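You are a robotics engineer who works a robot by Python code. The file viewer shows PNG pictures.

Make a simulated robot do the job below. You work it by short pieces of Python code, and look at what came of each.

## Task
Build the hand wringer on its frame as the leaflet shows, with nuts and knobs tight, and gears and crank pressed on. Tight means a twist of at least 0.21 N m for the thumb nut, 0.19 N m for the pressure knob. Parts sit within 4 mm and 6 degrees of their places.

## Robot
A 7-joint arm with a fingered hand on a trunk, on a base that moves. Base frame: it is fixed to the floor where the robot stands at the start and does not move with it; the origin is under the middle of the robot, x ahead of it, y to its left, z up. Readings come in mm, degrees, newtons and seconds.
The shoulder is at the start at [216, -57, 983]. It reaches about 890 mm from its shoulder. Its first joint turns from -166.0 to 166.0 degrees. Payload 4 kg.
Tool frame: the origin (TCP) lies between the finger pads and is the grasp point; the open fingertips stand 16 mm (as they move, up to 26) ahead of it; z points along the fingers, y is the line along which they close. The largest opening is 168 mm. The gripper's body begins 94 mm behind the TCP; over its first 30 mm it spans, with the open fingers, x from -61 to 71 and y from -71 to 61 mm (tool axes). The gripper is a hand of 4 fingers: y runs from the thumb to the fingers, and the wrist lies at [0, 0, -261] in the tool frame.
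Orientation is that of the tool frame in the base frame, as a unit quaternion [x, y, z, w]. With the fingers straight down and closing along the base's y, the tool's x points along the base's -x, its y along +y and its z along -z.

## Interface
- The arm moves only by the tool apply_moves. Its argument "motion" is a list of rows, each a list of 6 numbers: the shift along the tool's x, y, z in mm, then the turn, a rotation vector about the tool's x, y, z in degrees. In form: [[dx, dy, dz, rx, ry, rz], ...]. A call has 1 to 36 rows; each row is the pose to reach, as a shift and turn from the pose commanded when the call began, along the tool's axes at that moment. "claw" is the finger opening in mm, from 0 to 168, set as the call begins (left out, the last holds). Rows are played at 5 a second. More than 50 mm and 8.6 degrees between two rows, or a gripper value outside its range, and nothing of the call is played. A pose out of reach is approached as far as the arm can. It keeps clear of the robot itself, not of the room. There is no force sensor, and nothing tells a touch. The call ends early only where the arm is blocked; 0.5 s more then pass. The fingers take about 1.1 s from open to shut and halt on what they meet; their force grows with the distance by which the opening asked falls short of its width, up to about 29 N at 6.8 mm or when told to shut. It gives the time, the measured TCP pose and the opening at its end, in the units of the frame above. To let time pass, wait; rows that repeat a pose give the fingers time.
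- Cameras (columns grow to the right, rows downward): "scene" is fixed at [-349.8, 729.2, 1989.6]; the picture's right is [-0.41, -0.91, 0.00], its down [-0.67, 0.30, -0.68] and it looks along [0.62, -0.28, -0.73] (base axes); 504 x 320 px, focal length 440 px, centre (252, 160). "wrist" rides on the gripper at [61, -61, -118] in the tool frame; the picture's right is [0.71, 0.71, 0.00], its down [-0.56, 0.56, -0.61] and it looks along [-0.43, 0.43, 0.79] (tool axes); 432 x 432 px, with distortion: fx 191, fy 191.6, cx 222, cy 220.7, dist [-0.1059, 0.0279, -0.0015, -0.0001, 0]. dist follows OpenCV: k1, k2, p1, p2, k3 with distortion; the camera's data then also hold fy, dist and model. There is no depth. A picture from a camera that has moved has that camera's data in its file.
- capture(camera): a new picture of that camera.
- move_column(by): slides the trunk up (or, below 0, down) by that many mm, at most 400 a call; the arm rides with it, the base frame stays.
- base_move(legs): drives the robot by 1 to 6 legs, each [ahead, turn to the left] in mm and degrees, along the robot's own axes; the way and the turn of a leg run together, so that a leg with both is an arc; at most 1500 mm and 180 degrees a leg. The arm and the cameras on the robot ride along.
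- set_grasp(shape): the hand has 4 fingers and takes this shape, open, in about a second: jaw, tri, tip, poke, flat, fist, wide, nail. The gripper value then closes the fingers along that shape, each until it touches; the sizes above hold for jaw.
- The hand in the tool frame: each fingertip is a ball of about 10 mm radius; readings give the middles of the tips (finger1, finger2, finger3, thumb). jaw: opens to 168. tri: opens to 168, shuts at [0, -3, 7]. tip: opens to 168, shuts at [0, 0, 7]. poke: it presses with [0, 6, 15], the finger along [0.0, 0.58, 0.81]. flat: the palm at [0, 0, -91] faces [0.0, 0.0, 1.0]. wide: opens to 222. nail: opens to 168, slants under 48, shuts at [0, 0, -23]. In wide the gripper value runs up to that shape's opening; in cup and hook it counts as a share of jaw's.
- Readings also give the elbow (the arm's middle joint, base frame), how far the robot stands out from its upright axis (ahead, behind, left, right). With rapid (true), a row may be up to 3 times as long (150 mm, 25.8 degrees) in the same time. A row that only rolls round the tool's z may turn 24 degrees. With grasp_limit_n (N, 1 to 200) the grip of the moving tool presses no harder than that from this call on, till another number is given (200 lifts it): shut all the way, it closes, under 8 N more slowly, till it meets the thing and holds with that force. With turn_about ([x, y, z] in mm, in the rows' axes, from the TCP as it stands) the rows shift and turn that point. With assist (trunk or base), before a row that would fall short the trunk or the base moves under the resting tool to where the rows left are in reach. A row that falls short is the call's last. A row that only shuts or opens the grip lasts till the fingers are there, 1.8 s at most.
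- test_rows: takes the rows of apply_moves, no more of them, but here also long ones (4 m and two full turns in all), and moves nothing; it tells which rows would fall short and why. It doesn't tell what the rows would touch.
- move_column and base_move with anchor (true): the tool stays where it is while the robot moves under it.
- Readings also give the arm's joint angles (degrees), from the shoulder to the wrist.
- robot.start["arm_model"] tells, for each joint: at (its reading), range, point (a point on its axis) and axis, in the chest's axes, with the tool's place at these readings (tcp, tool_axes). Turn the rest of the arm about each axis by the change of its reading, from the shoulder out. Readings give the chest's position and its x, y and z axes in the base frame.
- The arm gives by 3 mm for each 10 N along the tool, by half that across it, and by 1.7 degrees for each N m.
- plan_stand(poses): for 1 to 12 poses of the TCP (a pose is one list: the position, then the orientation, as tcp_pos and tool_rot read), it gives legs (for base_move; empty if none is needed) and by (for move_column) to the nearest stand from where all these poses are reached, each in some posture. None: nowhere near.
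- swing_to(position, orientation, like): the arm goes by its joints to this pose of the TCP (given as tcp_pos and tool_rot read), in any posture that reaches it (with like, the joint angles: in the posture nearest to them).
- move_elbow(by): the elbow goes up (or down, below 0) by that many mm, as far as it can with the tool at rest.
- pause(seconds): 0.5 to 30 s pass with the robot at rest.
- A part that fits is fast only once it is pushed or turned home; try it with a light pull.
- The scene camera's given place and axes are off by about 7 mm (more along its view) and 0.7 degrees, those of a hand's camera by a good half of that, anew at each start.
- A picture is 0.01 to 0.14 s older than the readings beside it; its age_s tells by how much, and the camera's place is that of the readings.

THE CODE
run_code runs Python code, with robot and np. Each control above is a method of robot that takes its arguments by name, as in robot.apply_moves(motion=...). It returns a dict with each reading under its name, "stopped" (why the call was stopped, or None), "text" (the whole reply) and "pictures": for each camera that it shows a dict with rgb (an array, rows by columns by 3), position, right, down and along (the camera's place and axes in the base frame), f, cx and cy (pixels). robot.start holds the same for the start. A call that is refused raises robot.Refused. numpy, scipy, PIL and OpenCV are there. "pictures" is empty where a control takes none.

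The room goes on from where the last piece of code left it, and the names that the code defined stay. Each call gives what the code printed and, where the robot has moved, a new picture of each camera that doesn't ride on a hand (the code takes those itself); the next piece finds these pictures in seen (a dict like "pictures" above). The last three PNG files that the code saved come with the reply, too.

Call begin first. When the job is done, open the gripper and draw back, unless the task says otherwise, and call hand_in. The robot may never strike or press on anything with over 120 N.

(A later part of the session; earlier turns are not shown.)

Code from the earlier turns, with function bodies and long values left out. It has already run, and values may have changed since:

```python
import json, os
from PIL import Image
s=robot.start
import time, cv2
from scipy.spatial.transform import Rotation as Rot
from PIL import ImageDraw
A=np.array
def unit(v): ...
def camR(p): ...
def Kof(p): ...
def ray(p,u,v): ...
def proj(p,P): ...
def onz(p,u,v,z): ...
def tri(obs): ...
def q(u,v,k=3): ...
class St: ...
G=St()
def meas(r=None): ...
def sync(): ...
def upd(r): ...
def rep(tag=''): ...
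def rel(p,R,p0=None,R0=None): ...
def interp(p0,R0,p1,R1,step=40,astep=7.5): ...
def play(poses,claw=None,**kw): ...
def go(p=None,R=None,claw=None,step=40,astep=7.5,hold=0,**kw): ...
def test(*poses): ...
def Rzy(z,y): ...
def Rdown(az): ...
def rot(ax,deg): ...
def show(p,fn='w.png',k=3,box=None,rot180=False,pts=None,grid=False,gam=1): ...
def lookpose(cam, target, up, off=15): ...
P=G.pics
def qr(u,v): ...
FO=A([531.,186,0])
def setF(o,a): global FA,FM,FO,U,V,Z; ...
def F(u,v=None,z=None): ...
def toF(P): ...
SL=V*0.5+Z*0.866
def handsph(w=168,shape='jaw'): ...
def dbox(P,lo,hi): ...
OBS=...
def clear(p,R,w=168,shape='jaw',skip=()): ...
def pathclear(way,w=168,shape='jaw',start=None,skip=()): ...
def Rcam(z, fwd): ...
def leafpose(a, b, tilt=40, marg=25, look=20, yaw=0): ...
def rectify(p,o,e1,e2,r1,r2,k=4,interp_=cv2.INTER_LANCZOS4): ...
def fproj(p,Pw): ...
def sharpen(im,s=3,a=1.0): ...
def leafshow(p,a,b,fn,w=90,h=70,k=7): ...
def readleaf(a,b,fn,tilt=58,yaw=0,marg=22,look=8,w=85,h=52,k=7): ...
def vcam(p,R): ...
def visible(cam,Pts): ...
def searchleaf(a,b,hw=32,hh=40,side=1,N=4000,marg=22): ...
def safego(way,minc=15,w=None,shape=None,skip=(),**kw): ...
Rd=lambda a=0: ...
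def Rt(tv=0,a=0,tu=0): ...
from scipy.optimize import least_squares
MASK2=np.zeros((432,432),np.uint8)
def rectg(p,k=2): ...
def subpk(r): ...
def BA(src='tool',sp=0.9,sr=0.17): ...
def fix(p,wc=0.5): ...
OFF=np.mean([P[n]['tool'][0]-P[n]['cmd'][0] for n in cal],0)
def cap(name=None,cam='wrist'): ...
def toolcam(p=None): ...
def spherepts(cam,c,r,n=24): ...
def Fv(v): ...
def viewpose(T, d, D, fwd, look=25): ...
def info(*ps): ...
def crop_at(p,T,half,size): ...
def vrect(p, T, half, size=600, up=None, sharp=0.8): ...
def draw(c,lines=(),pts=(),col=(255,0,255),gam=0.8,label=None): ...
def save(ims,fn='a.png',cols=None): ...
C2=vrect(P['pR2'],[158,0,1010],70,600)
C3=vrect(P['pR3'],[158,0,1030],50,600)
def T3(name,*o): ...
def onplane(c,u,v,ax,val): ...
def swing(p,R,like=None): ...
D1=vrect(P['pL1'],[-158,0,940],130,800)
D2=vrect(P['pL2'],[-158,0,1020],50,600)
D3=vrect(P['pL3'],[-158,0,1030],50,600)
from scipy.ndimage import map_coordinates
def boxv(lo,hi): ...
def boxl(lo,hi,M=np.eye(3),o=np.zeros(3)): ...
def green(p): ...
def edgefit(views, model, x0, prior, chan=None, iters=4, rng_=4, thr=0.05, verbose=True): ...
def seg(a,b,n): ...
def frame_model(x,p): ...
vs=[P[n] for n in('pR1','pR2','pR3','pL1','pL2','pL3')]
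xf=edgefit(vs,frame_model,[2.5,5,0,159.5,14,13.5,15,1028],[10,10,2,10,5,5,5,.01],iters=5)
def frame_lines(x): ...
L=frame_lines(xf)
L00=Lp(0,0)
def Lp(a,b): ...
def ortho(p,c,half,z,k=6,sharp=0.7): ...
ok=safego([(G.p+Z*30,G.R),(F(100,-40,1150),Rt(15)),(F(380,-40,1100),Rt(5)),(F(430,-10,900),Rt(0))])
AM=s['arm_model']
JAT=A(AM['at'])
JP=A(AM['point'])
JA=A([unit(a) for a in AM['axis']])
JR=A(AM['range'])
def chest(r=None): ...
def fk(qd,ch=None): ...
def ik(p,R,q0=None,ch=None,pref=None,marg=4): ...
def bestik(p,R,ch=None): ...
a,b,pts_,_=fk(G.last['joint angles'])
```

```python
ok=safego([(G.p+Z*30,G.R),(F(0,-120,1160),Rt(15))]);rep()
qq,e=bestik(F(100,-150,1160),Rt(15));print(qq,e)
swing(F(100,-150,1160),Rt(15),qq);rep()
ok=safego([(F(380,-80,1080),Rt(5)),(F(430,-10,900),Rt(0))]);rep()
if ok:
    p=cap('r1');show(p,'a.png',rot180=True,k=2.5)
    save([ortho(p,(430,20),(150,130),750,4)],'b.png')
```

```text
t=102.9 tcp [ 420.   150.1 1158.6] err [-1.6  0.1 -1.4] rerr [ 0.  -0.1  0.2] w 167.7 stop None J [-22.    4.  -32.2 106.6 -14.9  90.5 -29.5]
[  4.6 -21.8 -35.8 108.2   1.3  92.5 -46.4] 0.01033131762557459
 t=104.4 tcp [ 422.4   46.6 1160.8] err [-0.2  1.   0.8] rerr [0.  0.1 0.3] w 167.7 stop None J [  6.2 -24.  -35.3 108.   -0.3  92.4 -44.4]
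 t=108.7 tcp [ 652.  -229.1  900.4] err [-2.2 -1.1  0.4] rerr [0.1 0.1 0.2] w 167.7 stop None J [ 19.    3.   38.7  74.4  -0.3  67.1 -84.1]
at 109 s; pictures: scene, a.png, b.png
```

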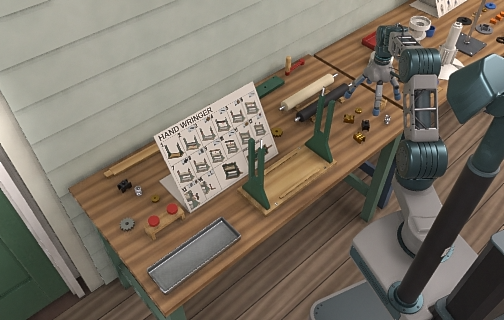

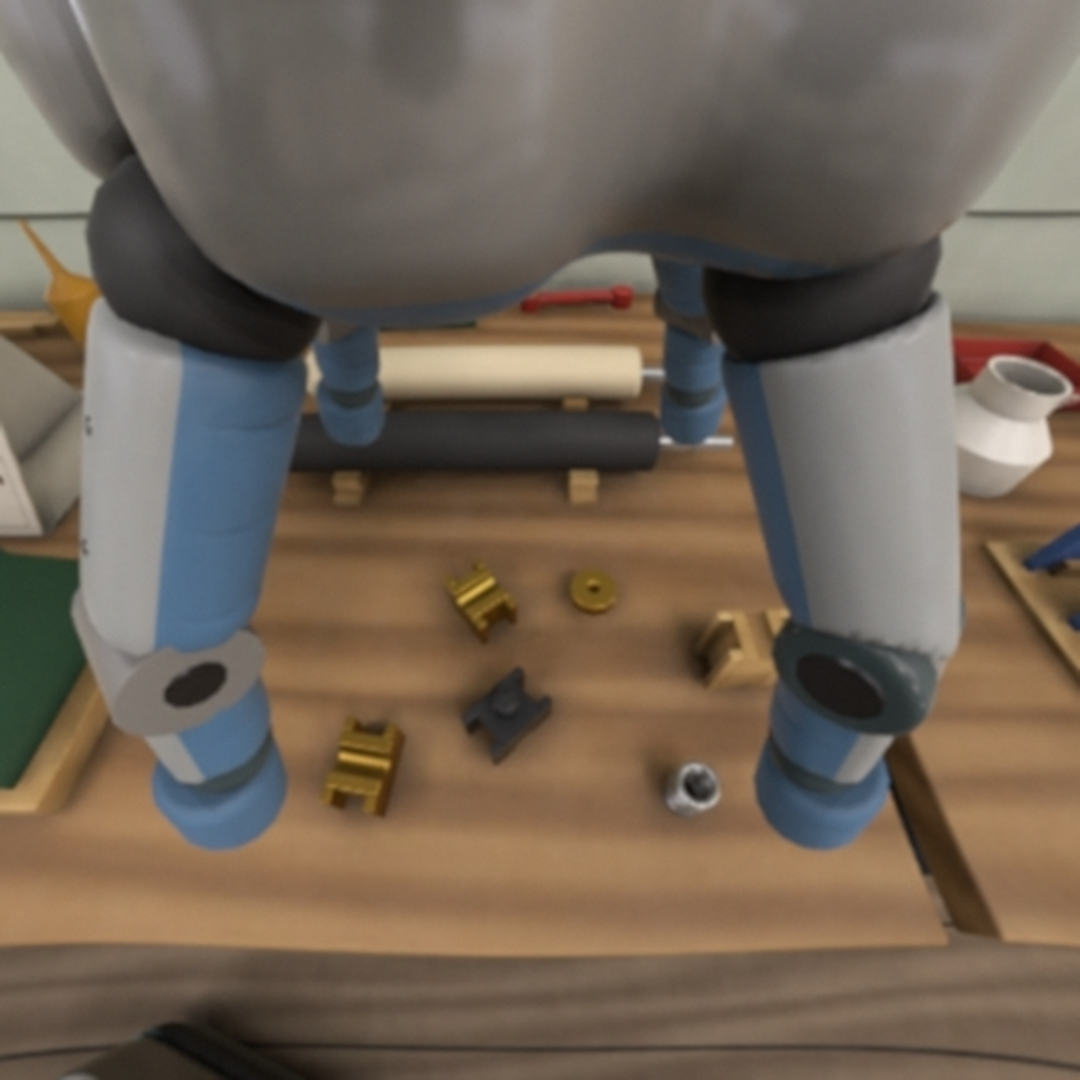

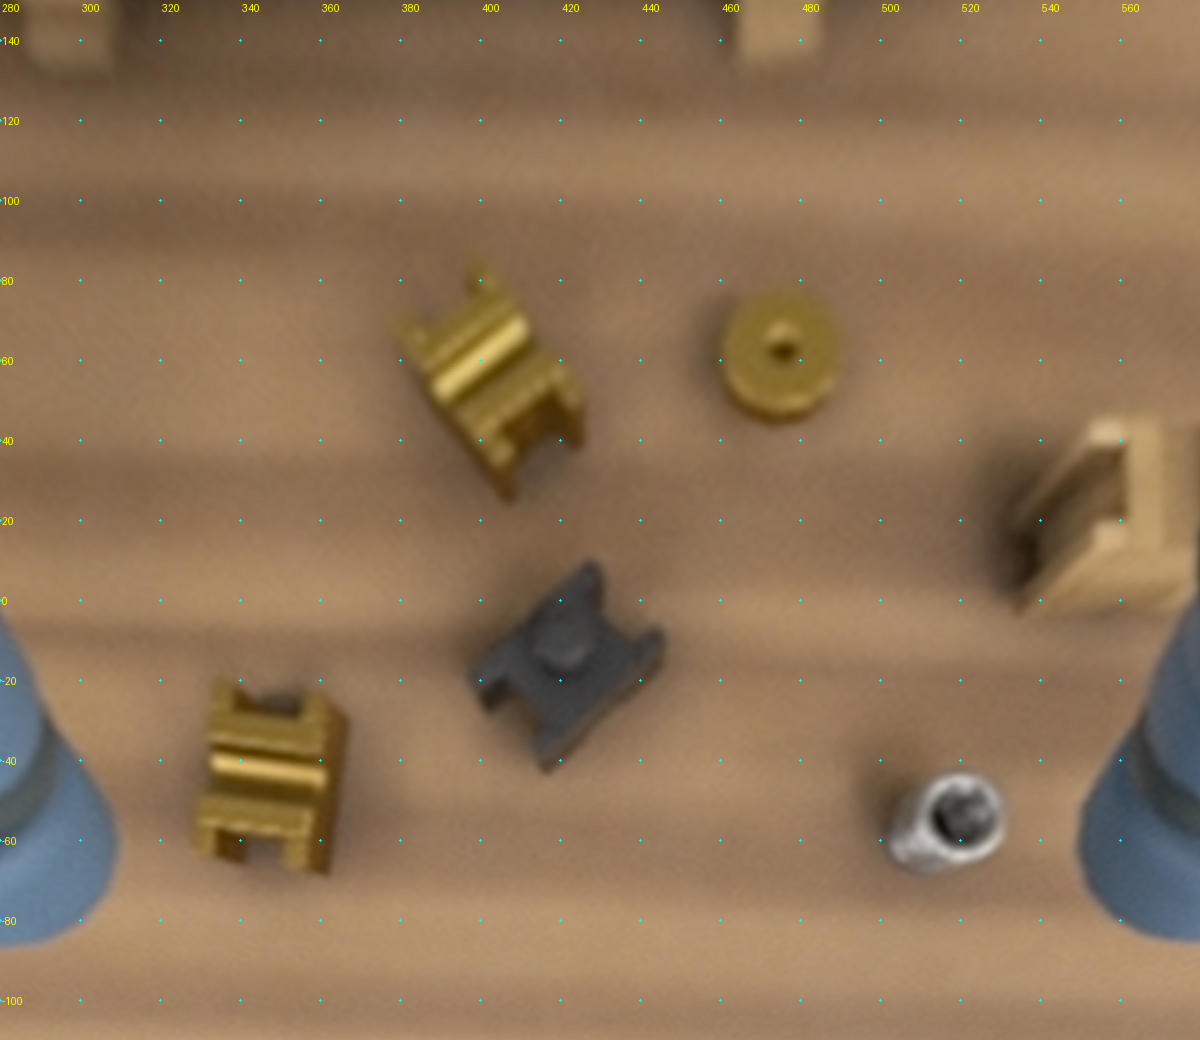

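```python
for n,(u,v,z,a,tv) in {'r2':(380,30,825,0,0),'r3':(400,0,825,-70,0),'r4':(380,0,825,80,0),'r5':(490,30,835,-45,10)}.items():
    if safego([(F(u,v,z),Rt(tv,a))]): cap(n);rep(n)
ims=[]
for T in([347,-44,748],[421,-17,748],[400,55,748]):
    for n in('r2','r3','r4'): ims.append(draw(vrect(P[n],T,38,380),label=n))
save(ims,'a.png',3)
```

```text
r2 t=109.8 tcp [ 676.  -168.3  826.5] err [-1.5  0.1  1.5] rerr [0.  0.  0.2] w 167.7 stop None J [ 14.4   1.1  45.7  77.4   0.   56.8 -77.9]
r3 t=112.3 tcp [ 656.1 -196.6  825.5] err [ 1.3 -0.2  0.5] rerr [-0.  -0.2 -0.1] w 167.7 stop None J [  8.6  13.2  44.1  81.    0.1  54.8 -13.8]
r4 t=116.9 tcp [ 649.  -176.5  826. ] err [0.1 0.8 1. ] rerr [ 0.2  0.2 -0.1] w 167.7 stop None J [  25.9  -12.4   41.7   85.    -0.1   53.5 -155.7]
r5 t=120.9 tcp [ 710.9 -273.5  835.7] err [ 0.7 -0.1  0.7] rerr [ 0.1 -0.1 -0.4] w 167.7 stop None J [ 19.3  10.1  54.1  61.2 -13.7  56.9 -34.3]
at 121 s; pictures: scene, a.png
```

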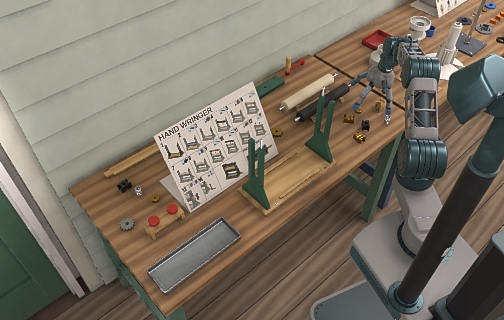

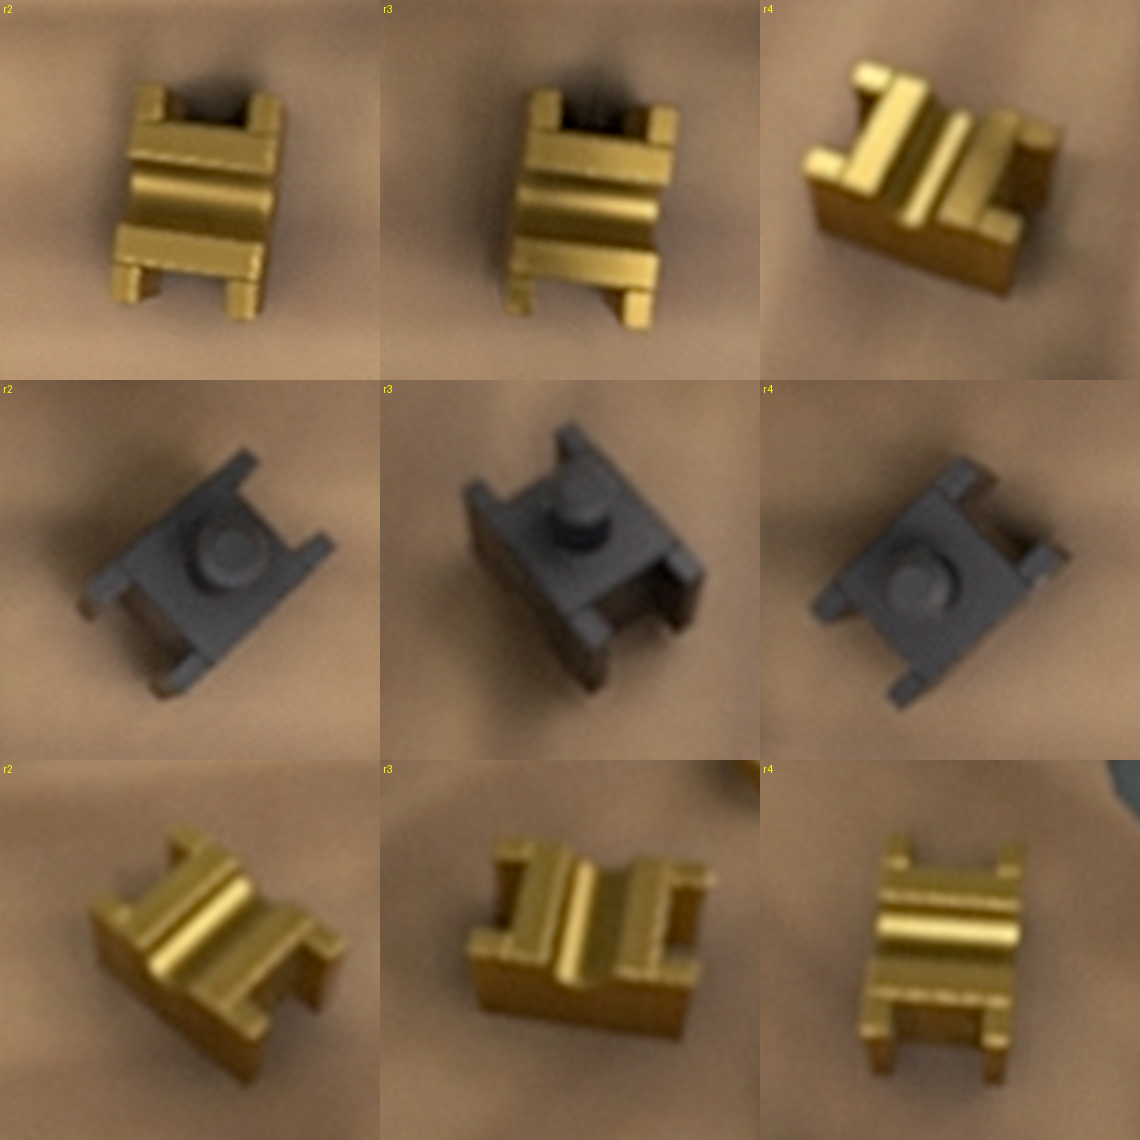

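```python
cc={(i,n):vrect(P[n],T,38,380) for i,T in enumerate(([347,-44,748],[421,-17,748],[400,55,748])) for n in('r2','r3','r4')}
def o_(i,n,x,y): return (cc[i,n],x-380*['r2','r3','r4'].index(n),y-380*i)
T3('b1 top BL',o_(0,'r2',136,84),o_(0,'r3',533,90),o_(0,'r4',1060,131))
T3('b1 top BR',o_(0,'r2',280,94),o_(0,'r3',679,108),o_(0,'r4',1016,242))
T3('b1 top FL',o_(0,'r2',110,300),o_(0,'r3',503,311),o_(0,'r4',860,60))
T3('b1 top FR',o_(0,'r2',254,320),o_(0,'r3',650,329),o_(0,'r4',804,171))
T3('b2 bottom',o_(2,'r2',251,1086),o_(2,'r3',682,1040))
T3('b2 top',o_(2,'r2',255,1038),o_(2,'r3',696,983))
T3('blk peg top',o_(1,'r2',231,551),o_(1,'r3',582,487),o_(1,'r4',915,590))
T3('blk top c',o_(1,'r2',246,447),o_(1,'r3',462,487),o_(1,'r4',967,455))
ims=[draw(vrect(P[n],T,45,400),label=n) for T,n in[([548,15,760],'r5'),([548,15,760],'r3'),([548,15,760],'r2'),([514,-58,752],'r5'),([514,-58,752],'r3'),([474,58,745],'r5')]]
save(ims,'a.png',3)
```

```text
b1 top BL [338.7 -24.7 763.2] [0.8 0.4 0.5]
b1 top BR [365.6 -27.6 765.2] [1.  0.6 0.8]
b1 top FL [333.5 -65.3 764.9] [1.5 1.1 0.9]
b1 top FR [360.6 -68.6 764.8] [1.1 0.8 0.6]
b2 bottom [408.2  29.9 733.5] [0.1 0.1]
b2 top [407.4  28.5 759.6] [0.2 0.2]
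blk peg top [421.7 -19.6 778.8] [0.1 0.4 0.4]
blk top c [428.    4.2 764.2] [0.6 0.4 0.3]
at 121 s; pictures: a.png
```

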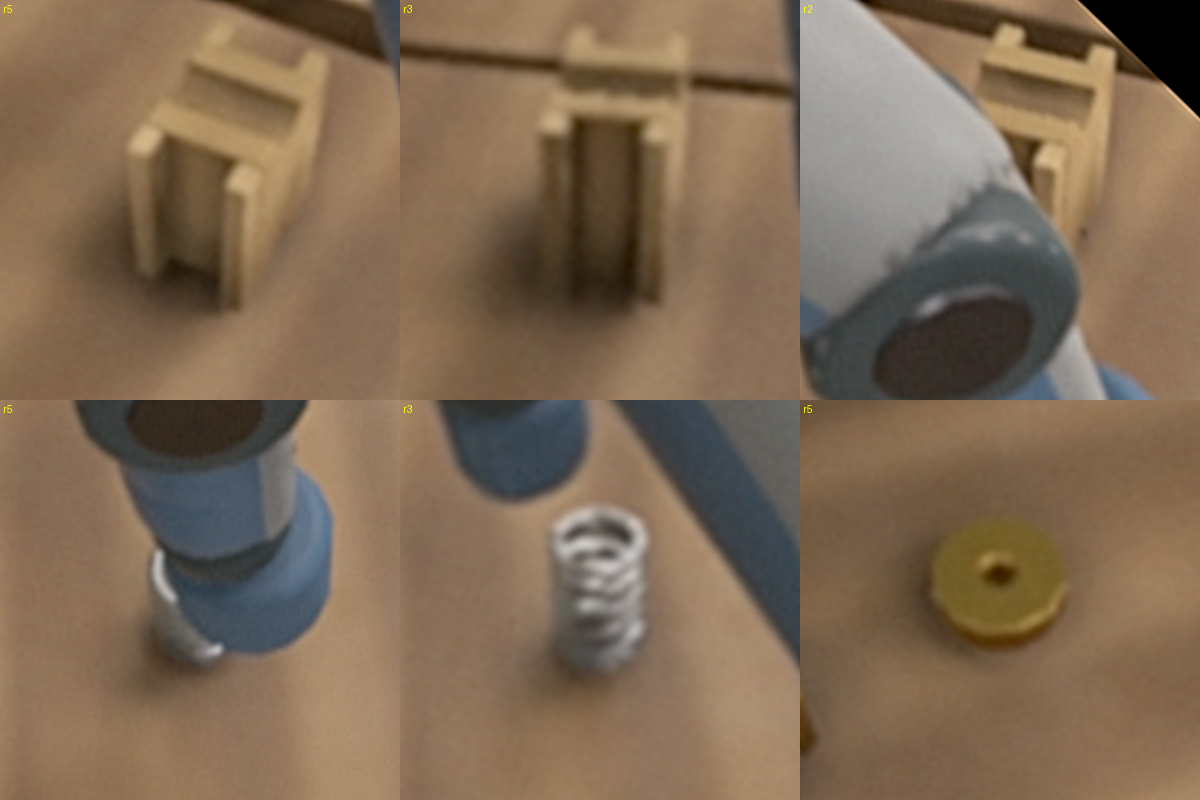

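```python
safego([(F(400,-40,950),Rt(0,0))]);rep()
def shape(n):
    r=upd(robot.set_grasp(shape=n));return r
def grip(w,hold=3,**kw):
    play([(G.p,G.R)]*hold,claw=w,**kw);return G.last['grip_width']
ims=[];sc=[]
for sh in('jaw','tri','tip','nail'):
    shape(sh);print(sh,G.last['grip_width'],G.last['fingertips'])
    for w in(90,45,28):
        grip(w);print('   ',w,G.last['grip_width'],G.last['fingertips'])
    p=cap('sh_'+sh);ims.append(p['rgb']);S_=cap(cam='scene');u,v=fproj(S_,G.p+Z*60)[0].astype(int)
    sc.append(cv2.resize(S_['rgb'][v-45:v+45,u-45:u+45],(432,432),interpolation=cv2.INTER_LANCZOS4))
save(ims+sc,'a.png',4)
```

```text
t=122.7 tcp [ 617.  -209.9  950.5] err [ 0.4 -1.7  0.5] rerr [ 0.1 -0.1  0.2] w 167.7 stop None J [ 15.9   6.7  26.2  84.1  -0.1  69.7 -85.1]
jaw 167.7 [[92.5, -0.7, 7.3], [-0.1, 93.0, 7.4], [-92.5, -0.7, 6.9], [-0.3, -93.2, 6.9]]
    90 89.9 [[54.2, 0.4, 5.9], [-0.2, 54.3, 5.8], [-55.0, 0.0, 6.0], [0.9, -54.7, 6.0]]
    45 47.0 [[31.6, 0.2, 5.6], [-0.1, 31.0, 5.6], [-32.1, -0.2, 6.8], [-0.2, -32.4, 6.6]]
    28 27.7 [[22.9, 0.1, 6.6], [0.2, 23.6, 6.0], [-23.1, 0.2, 7.2], [0.0, -22.9, 7.2]]
tri 166.2 [[91.7, 0.4, 7.0], [0.3, 91.8, 7.7], [-91.8, 1.0, 6.5], [0.1, -92.3, 6.9]]
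    90 89.9 [[54.2, 0.5, 7.1], [0.3, 53.9, 7.7], [-53.6, -0.1, 7.0], [-0.2, -55.4, 6.5]]
    45 45.6 [[31.3, -0.2, 6.0], [-0.1, 30.5, 6.0], [-31.2, 0.0, 6.1], [0.4, -32.1, 5.8]]
    28 27.6 [[22.6, 0.0, 6.8], [0.0, 23.5, 6.5], [-22.8, -0.1, 7.4], [-0.8, -24.2, 6.1]]
tip 166.7 [[120.0, -0.2, -9.4], [0.5, 91.4, 6.6], [-120.3, -0.6, -8.8], [-0.6, -93.2, 7.2]]
    90 89.7 [[124.2, 0.6, -11.6], [0.4, 53.7, 6.0], [-124.8, -0.6, -13.1], [-0.1, -53.9, 6.9]]
    45 44.4 [[123.4, 0.7, -13.4], [-0.3, 31.7, 7.0], [-124.8, -0.6, -13.1], [0.4, -31.7, 7.0]]
    28 27.7 [[123.4, 0.7, -13.4], [-0.1, 22.4, 5.4], [-124.8, -0.6, -13.1], [0.0, -22.4, 7.1]]
nail 167.9 [[123.4, 0.7, -13.4], [0.1, 92.1, 7.6], [-124.8, -0.6, -13.1], [-0.4, -92.3, 7.1]]
    90 89.8 [[125.5, 0.2, -13.0], [0.0, 54.4, 7.4], [-125.2, 0.0, -14.0], [0.2, -54.4, 6.8]]
    45 44.8 [[124.0, 0.4, -11.6], [0.0, 32.2, -22.4], [-123.9, 0.1, -13.3], [0.1, -31.6, -22.9]]
    28 28.1 [[123.8, 0.3, -12.5], [0.3, 23.1, -23.5], [-124.7, 0.6, -11.7], [-0.5, -23.5, -23.4]]
at 148 s; pictures: scene, a.png
```

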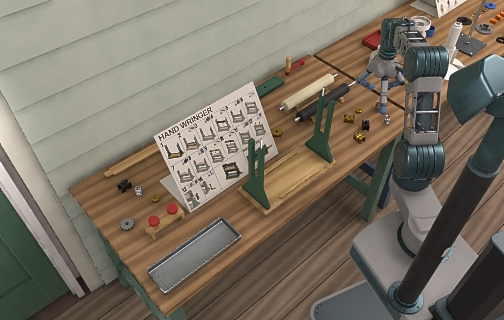

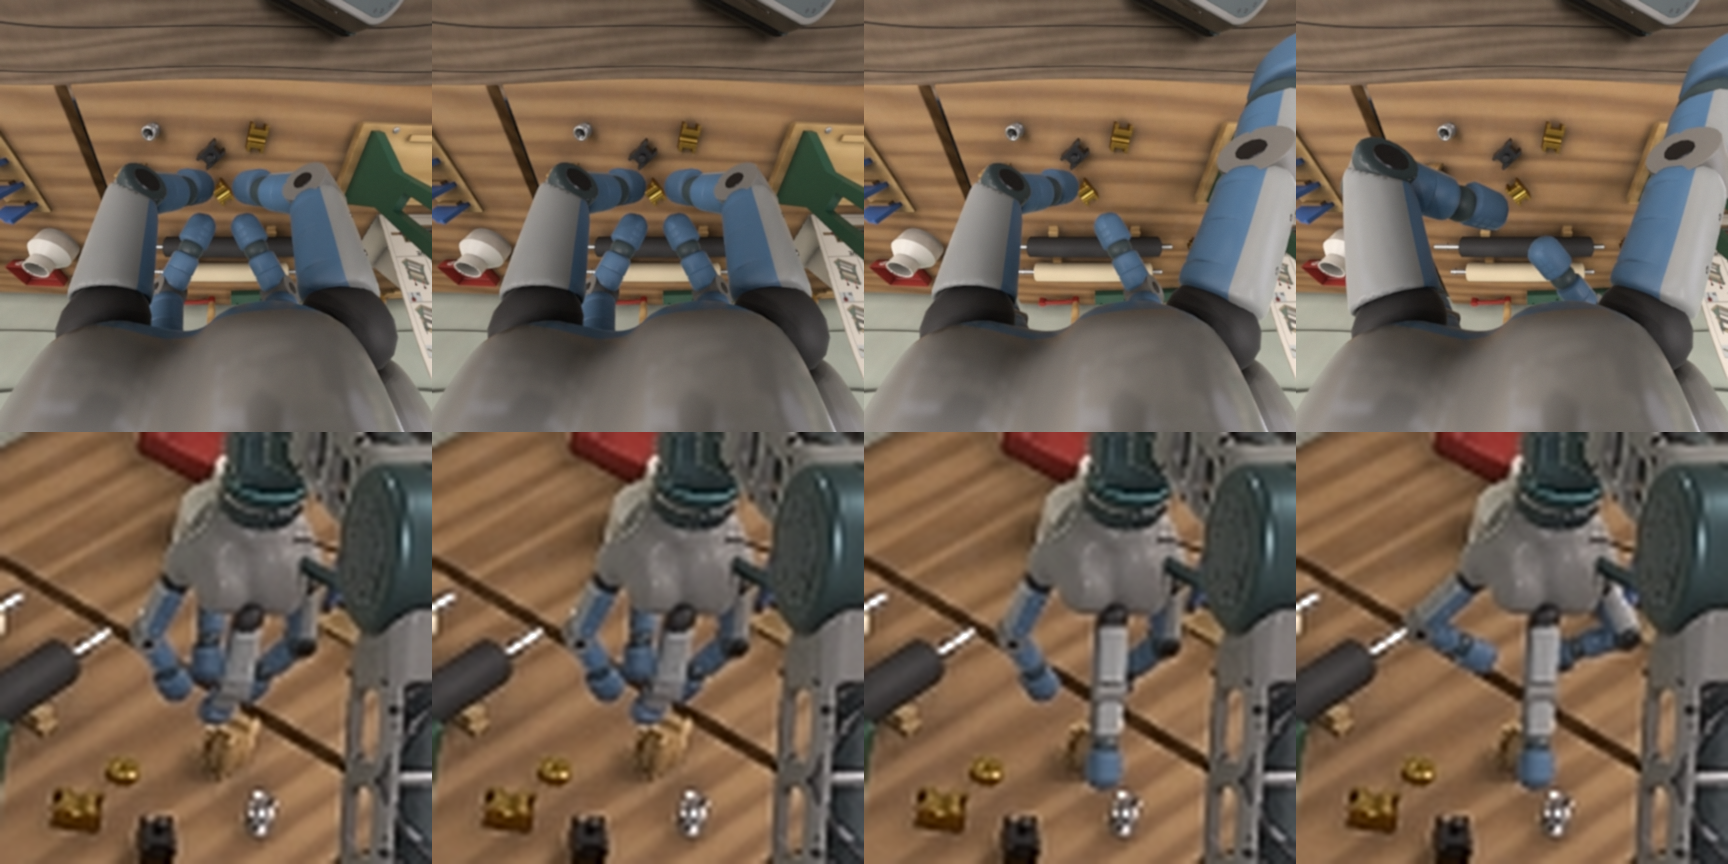

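```python
shape('jaw');grip(168)
ok=safego([(F(380,-80,1080),Rt(5)),(F(160,-130,1130),Rt(10)),(F(0,-60,1080),Rt(0)),(F(0,-30,900),Rt(0))]);rep()
cap('b1');safego([(F(0,60,960),Rt(0,0))]);cap('b2');rep()
ok=safego([(F(0,-100,1100),Rt(5)),(F(-250,-130,1100),Rt(5)),(F(-400,-40,920),Rt(0))]);rep();cap('t1')
safego([(F(-380,-20,900),Rt(0,60))]);cap('t2');rep()
save([ortho(P['b1'],(0,0),(190,90),752,3),ortho(P['b2'],(0,0),(190,90),752,3)],'a.png',1)
save([ortho(P['t1'],(-420,-45),(190,90),756,3),ortho(P['t2'],(-420,-45),(190,90),756,3)],'b.png',1)
```

```text
t=156.3 tcp [508.6 176.6 901.3] err [ 1.1 -0.1  1.3] rerr [0.  0.1 0.2] w 167.7 stop None J [-31.4  15.2   8.4 119.9  -0.3  51.9 -46. ]
 t=157.5 tcp [595.5 203.3 962.5] err [ 2.1 -0.1  2.5] rerr [0.1 0.2 0.1] w 167.7 stop None J [-28.4  10.9  21.3  89.   -0.4  69.9 -44.4]
 t=162.9 tcp [378.4 556.2 920.4] err [-0.9  0.5  0.4] rerr [-0.1  0.  -0. ] w 167.7 stop None J [-70.3  13.6  39.9  68.    0.1  72.2  -5.5]
 t=165.6 tcp [403.8 542.  900.7] err [-0.5 -0.6  0.7] rerr [-0.1  0.1 -0.1] w 167.7 stop None J [-60.    3.3  40.4  71.1   0.   68.6 -65.5]
at 166 s; pictures: scene, a.png, b.png
```

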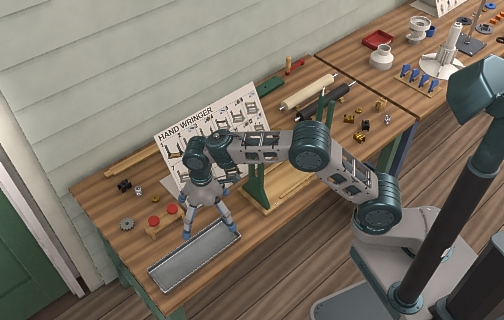

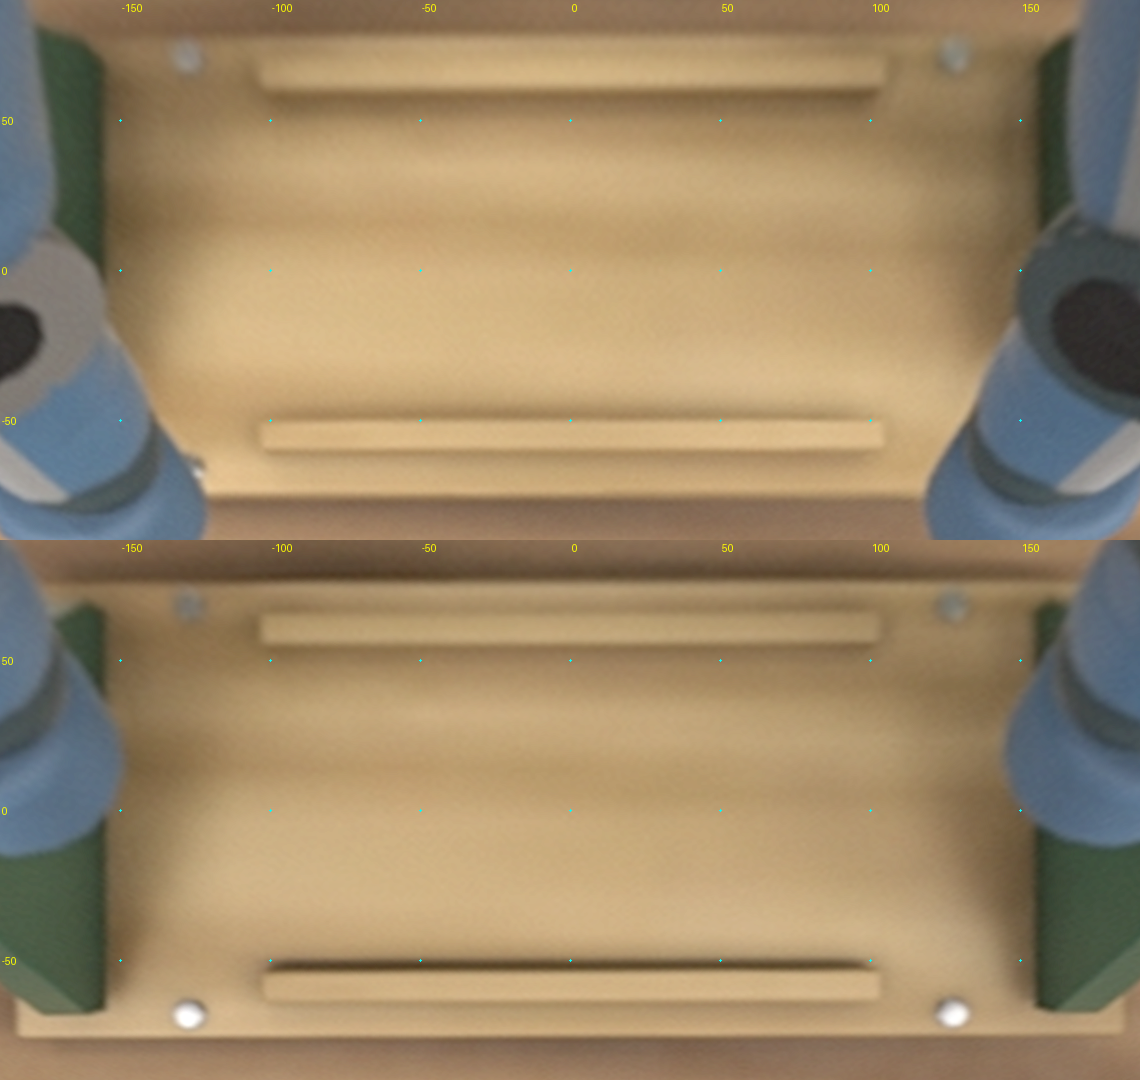

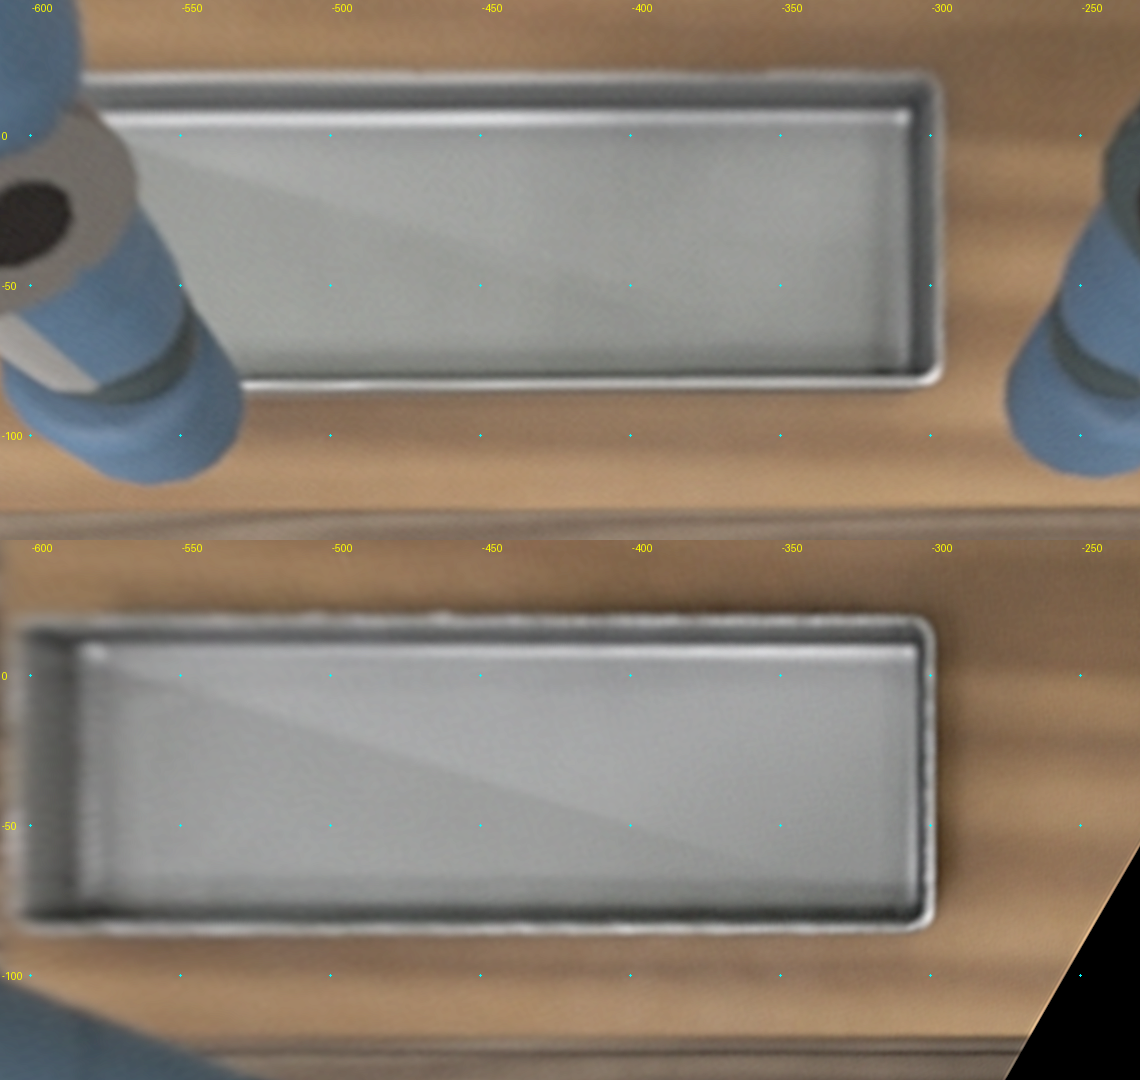

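```python
safego([(F(-440,-40,920),Rt(0,-60))]);cap('t3');rep()
def rect_model(x,p,n=(20,8),inset=8):
    u,v,an,L_,W_,z=x;S=[]
    for k in(-1,1):
        S.append(seg([-L_/2+inset,k*W_/2,z],[L_/2-inset,k*W_/2,z],n[0]));S.append(seg([k*L_/2,-W_/2+inset,z],[k*L_/2,W_/2-inset,z],n[1]))
    return FO+(np.concatenate(S)@rot([0,0,1],an).T+[u,v,0])@FM.T
def blue(p):
    f=p['rgb'].astype(np.float32);return (f[...,2]-f[...,0])/(f.sum(2)+30)*4
xt=edgefit([P['t1'],P['t2'],P['t3']],rect_model,[-447,-33,0.3,298,102,761],[10,10,2,10,5,5],chan=blue,rng_=3)
save([ortho(P[n],(-447,-33),(170,60),xt[5],3) for n in('t1','t2','t3')],'a.png',1)
print(tri([(P['b1'],*fproj(P['b1'],F(128,71.5,752))[0]),(P['b2'],*fproj(P['b2'],F(127.5,68,752))[0])])[0],)
for a_,b_ in(((104,-50),(103,-53.5)),((105,60),(103,55.5))):
    T3('rail',(P['b1'],*fproj(P['b1'],F(*a_,752))[0]),(P['b2'],*fproj(P['b2'],F(*b_,752))[0]))
```

```text
t=169.2 tcp [367.8 594.  920. ] err [0.4 0.1 0. ] rerr [-0.2 -0.  -0.1] w 167.7 stop None J [-74.7  15.9  48.3  53.7   0.7  78.   56. ]
n [41, 56, 53] med 0.19 x [-448.67, -33.59, 0.06, 301.75, 105.0, 762.51]
[635.7  86.5 760.3]
rail [ 99.8 -52.5 762.6] [0.1 0.1]
rail [100.1  52.8 763. ] [0.5 0.5]
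at 169 s; pictures: scene, a.png
```

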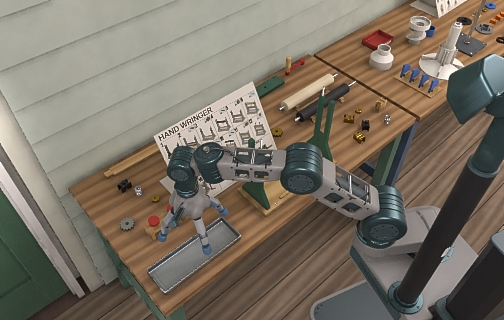

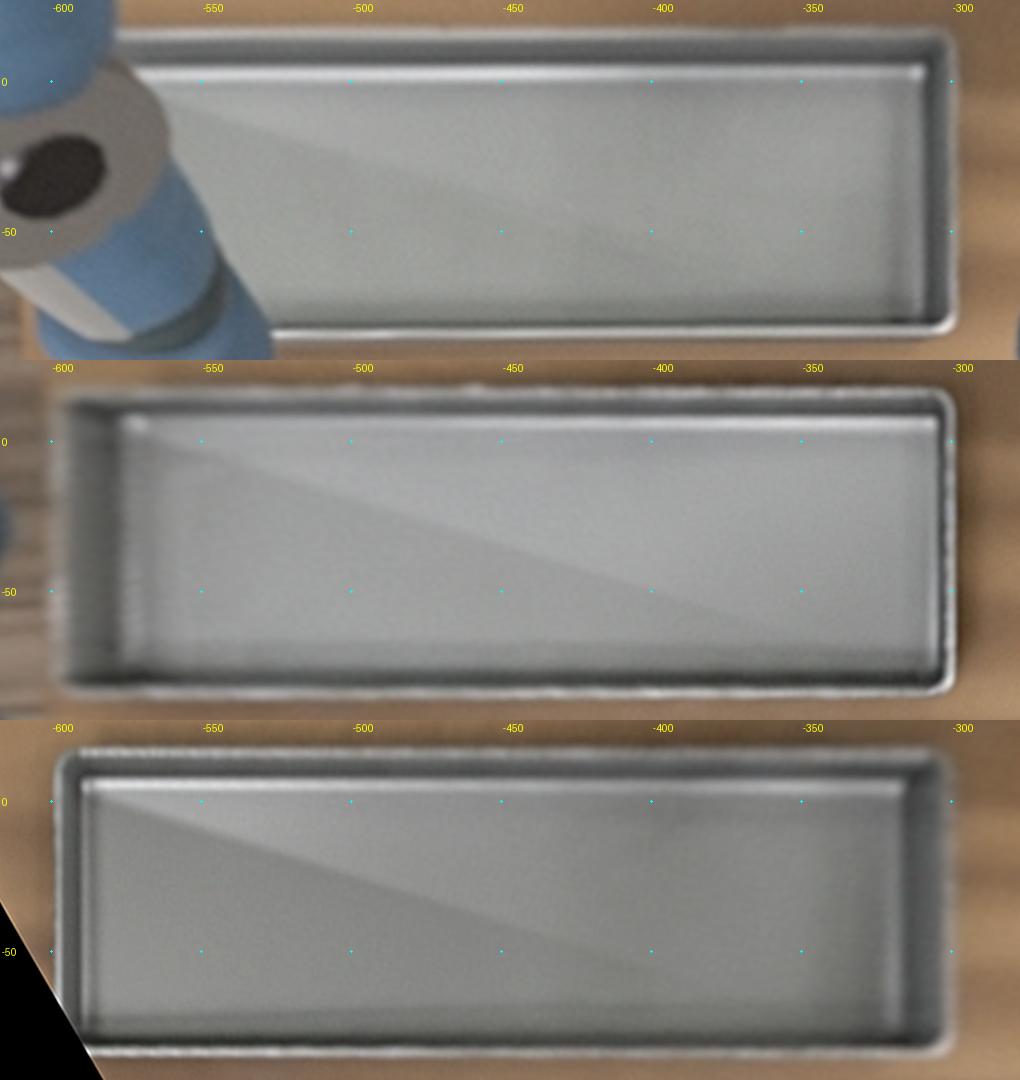

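```python
def Fo(*a): return F(*a)-OFF      # commanded position that gives this true position
def now(): 
    p,R=meas();print('F',toF(p),'cmd',toF(G.p+OFF),'w',G.last['grip_width'],'tips',G.last['fingertips'])
safego([(Fo(-448.7,-33.6,850),Rt(0,0))]);rep()
go(Fo(-448.7,-33.6,785),step=20,hold=1);p=cap('t4');now()
go(Fo(-448.7,-33.6,760),step=8,hold=1);now()
grip(0,hold=4,grasp_limit_n=15);now()
go(Fo(-448.7,-33.6,800),step=8,hold=1);now();p=cap('t5')
save([P['t4']['rgb'],p['rgb']],'a.png')
```

```text
t=171.2 tcp [371.8 604.8 851. ] err [0.1 0.2 0.8] rerr [ 0.1 -0.1  0.2] w 167.7 stop None J [-68.3   7.4  54.3  56.7  -0.1  68.8  -1.4]
F [-449.3  -32.   785. ] cmd [-448.7  -33.6  785. ] w 167.7 tips [[94.5, 0.1, 5.9], [-0.5, 93.2, 6.9], [-94.8, 0.5, 6.7], [-0.3, -92.7, 7.0]]
F [-449.5  -33.2  759. ] cmd [-448.7  -33.6  760. ] w 167.7 tips [[94.5, 0.1, 5.9], [-0.5, 93.2, 6.9], [-94.8, 0.5, 6.7], [-0.3, -92.7, 7.0]]
F [-448.6  -32.2  760.1] cmd [-448.7  -33.6  760. ] w 158.2 tips [[87.6, -0.3, 7.4], [0.0, 78.8, 6.9], [-78.6, 0.0, 7.8], [0.2, -90.0, 8.3]]
F [-448.3  -31.9  800.3] cmd [-448.7  -33.6  800. ] w 158.0 tips [[87.6, -0.3, 7.4], [0.0, 78.8, 6.9], [-78.6, 0.0, 7.8], [0.2, -90.0, 8.3]]
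at 178 s; pictures: scene, a.png
```

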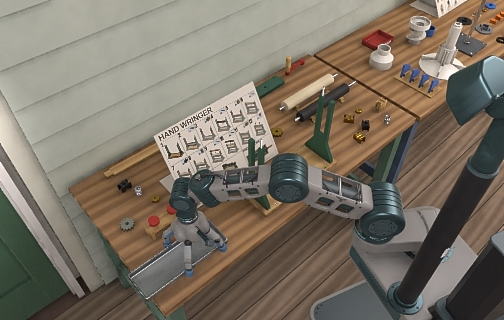

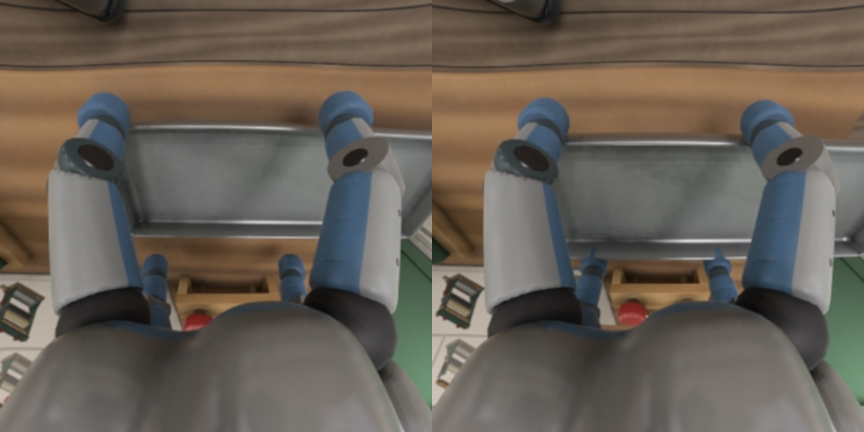

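```python
ok=safego([(Fo(-448.7,-60,850),G.R),(Fo(-400,-160,850),G.R),(Fo(0,-160,850),G.R)],step=25);now();rep()
p=cap('t6');p['mask']=np.ones((432,432),np.uint8)
c0=toF(p['est'][0])
def rl(x): 
    u,v,an,L_,W_,z=x;return [A([[-1,-1],[1,-1],[1,1],[-1,1],[-1,-1]])*[L_/2,W_/2]@rot([0,0,1],an)[:2,:2].T@np.eye(2,3)+[u,v,z]]
pts_=fproj(p,A([F(a+(b-a)*t) for L_ in rl([c0[0],c0[1]-3.6,0,300,102,c0[2]+2.5]) for a,b in zip(L_[:-1],L_[1:]) for t in np.linspace(0,1,12)]))
show(p,'a.png',k=3,box=(0,90,432,300),pts=pts_)
```

```text
F [   1.2 -158.1  852.6] cmd [   0. -160.  850.] w 158.2 tips [[87.6, -0.3, 7.4], [-0.2, 78.4, 7.8], [-77.8, 0.2, 7.9], [0.2, -90.0, 8.3]]
 t=184.1 tcp [385.5 137.6 852.6] err [ 1.4 -1.   2.4] rerr [-0.  -0.   0.1] w 158.2 stop None J [-65.   67.8   3.4 138.9   0.   37.6 -65.1]
at 184 s; pictures: scene, a.png
```

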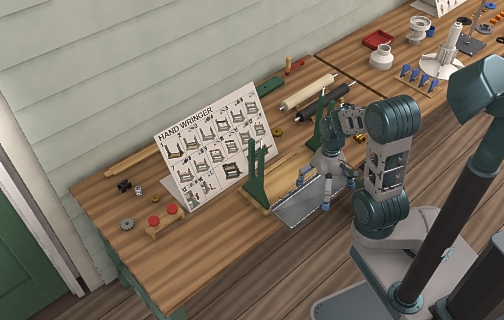

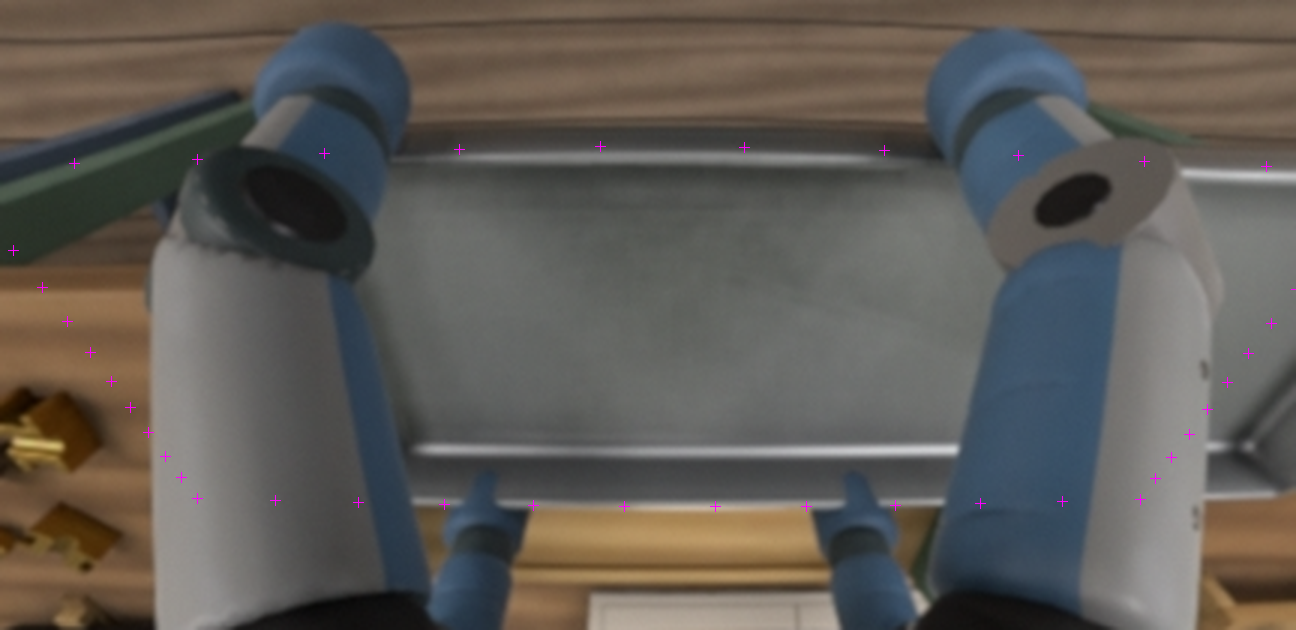

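```python
print(toF(P['t4']['est'][0]),toF(P['t4']['position']),P['t4']['age_s'])
save([ortho(P['t3'],(-480,-33),(220,70),762,2.5),ortho(P['t4'],(-480,-33),(220,70),762,2.5),ortho(P['t5'],(-480,-33),(220,70),802,2.5)],'a.png',1)
S_=cap('s6',cam='scene');show(S_,'b.png',k=6,box=(230,130,400,250))
print(os.listdir('pics')[-12:])
```

```text
[-449.   -32.8  785. ] [-448.1 -116.6  900.2] 0.05
['300_scene.json', '185_wrist.json', '278_wrist.png', '095_wrist.json', '001_scene.json', '134_wrist.json', '011_wrist.json', '185_wrist.png', '012_scene.json', '159_wrist.json', '067_wrist.json', '085_scene.json']
at 184 s; pictures: a.png, b.png
```

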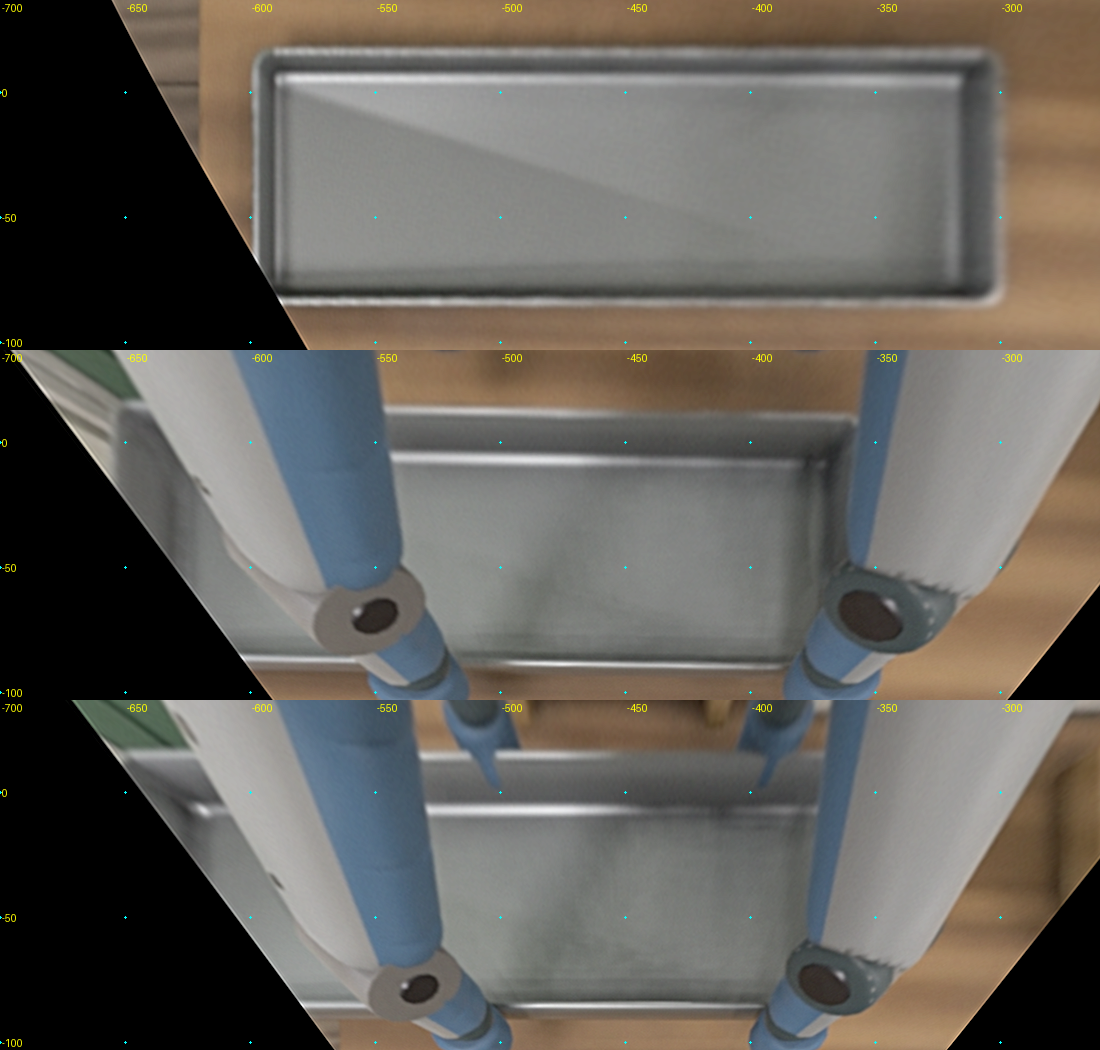

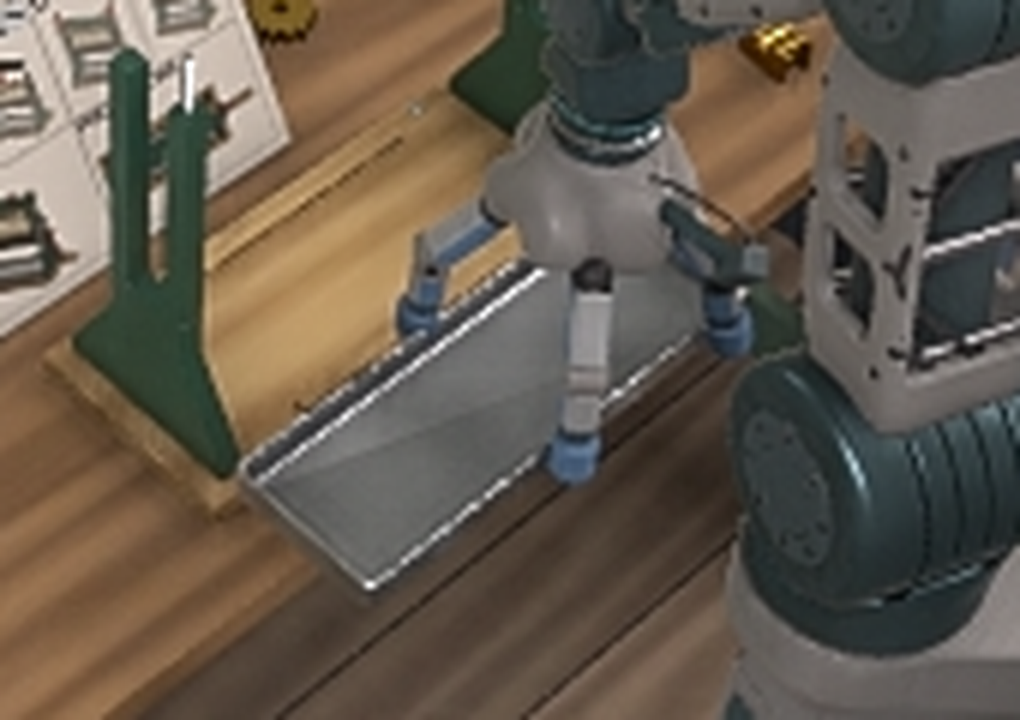

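```python
def op(n,u,v,z): return (P[n],*fproj(P[n],F(u,v,z))[0])
T3('inner BL',op('t2',-574,5.5,762.5),op('t3',-588.5,5.5,762.5))
T3('inner BR',op('t1',-310,3.5,762.5),op('t3',-317,4,762.5),op('t2',-305.5,5.5,762.5))
def zoom(p,u,v,h=20,k=14,pts=None,fn=None): 
    x0,y0=int(u-h),int(v-h);return A(show(p,fn or 'tmp_.jpg',k=k,box=(x0,y0,x0+2*h,y0+2*h),grid=5,pts=pts,gam=.8))
c0=toF(P['t6']['est'][0]);print(c0)
print(onplane(P['t6'],416,239,2,c0[2]-19)-c0,onplane(P['t6'],427,254,2,c0[2]+2)-c0)
for u,v in[(200,142.3),(280,142.5),(410,148),(430,149),(200,257.5),(260,257.5),(410,255)]: print(onplane(P['t6'],u,v,2,c0[2]+2)-c0)
for u,v in[(160,239.5),(230,240),(310,239.5)]: print('bot',onplane(P['t6'],u,v,2,c0[2]-19)-c0)
save([zoom(P['t6'],412,240),zoom(P['t4'],412,230),zoom(P['t4'],135,228)],'a.png')
```

```text
inner BL [-593.5   10.9  744.2] [0.5 0.5]
inner BR [-305.4    9.7  747.2] [1.  0.9 0.1]
[   0.6 -159.1  851.3]
[-207.3   46.6  -19. ] [-201.2   46.8    2. ]
[ 13.6 -52.3   2. ]
[-32.9 -52.6   2. ]
[-116.8  -52.4    2. ]
[-130.5  -52.1    2. ]
[20.4 46.8  2. ]
[-33.4  46.9   2. ]
[-183.4   47.8    2. ]
bot [ 61.5  45.1 -19. ]
bot [ -7.1  45.3 -19. ]
bot [-86.8  45.2 -19. ]
at 184 s; pictures: a.png
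```

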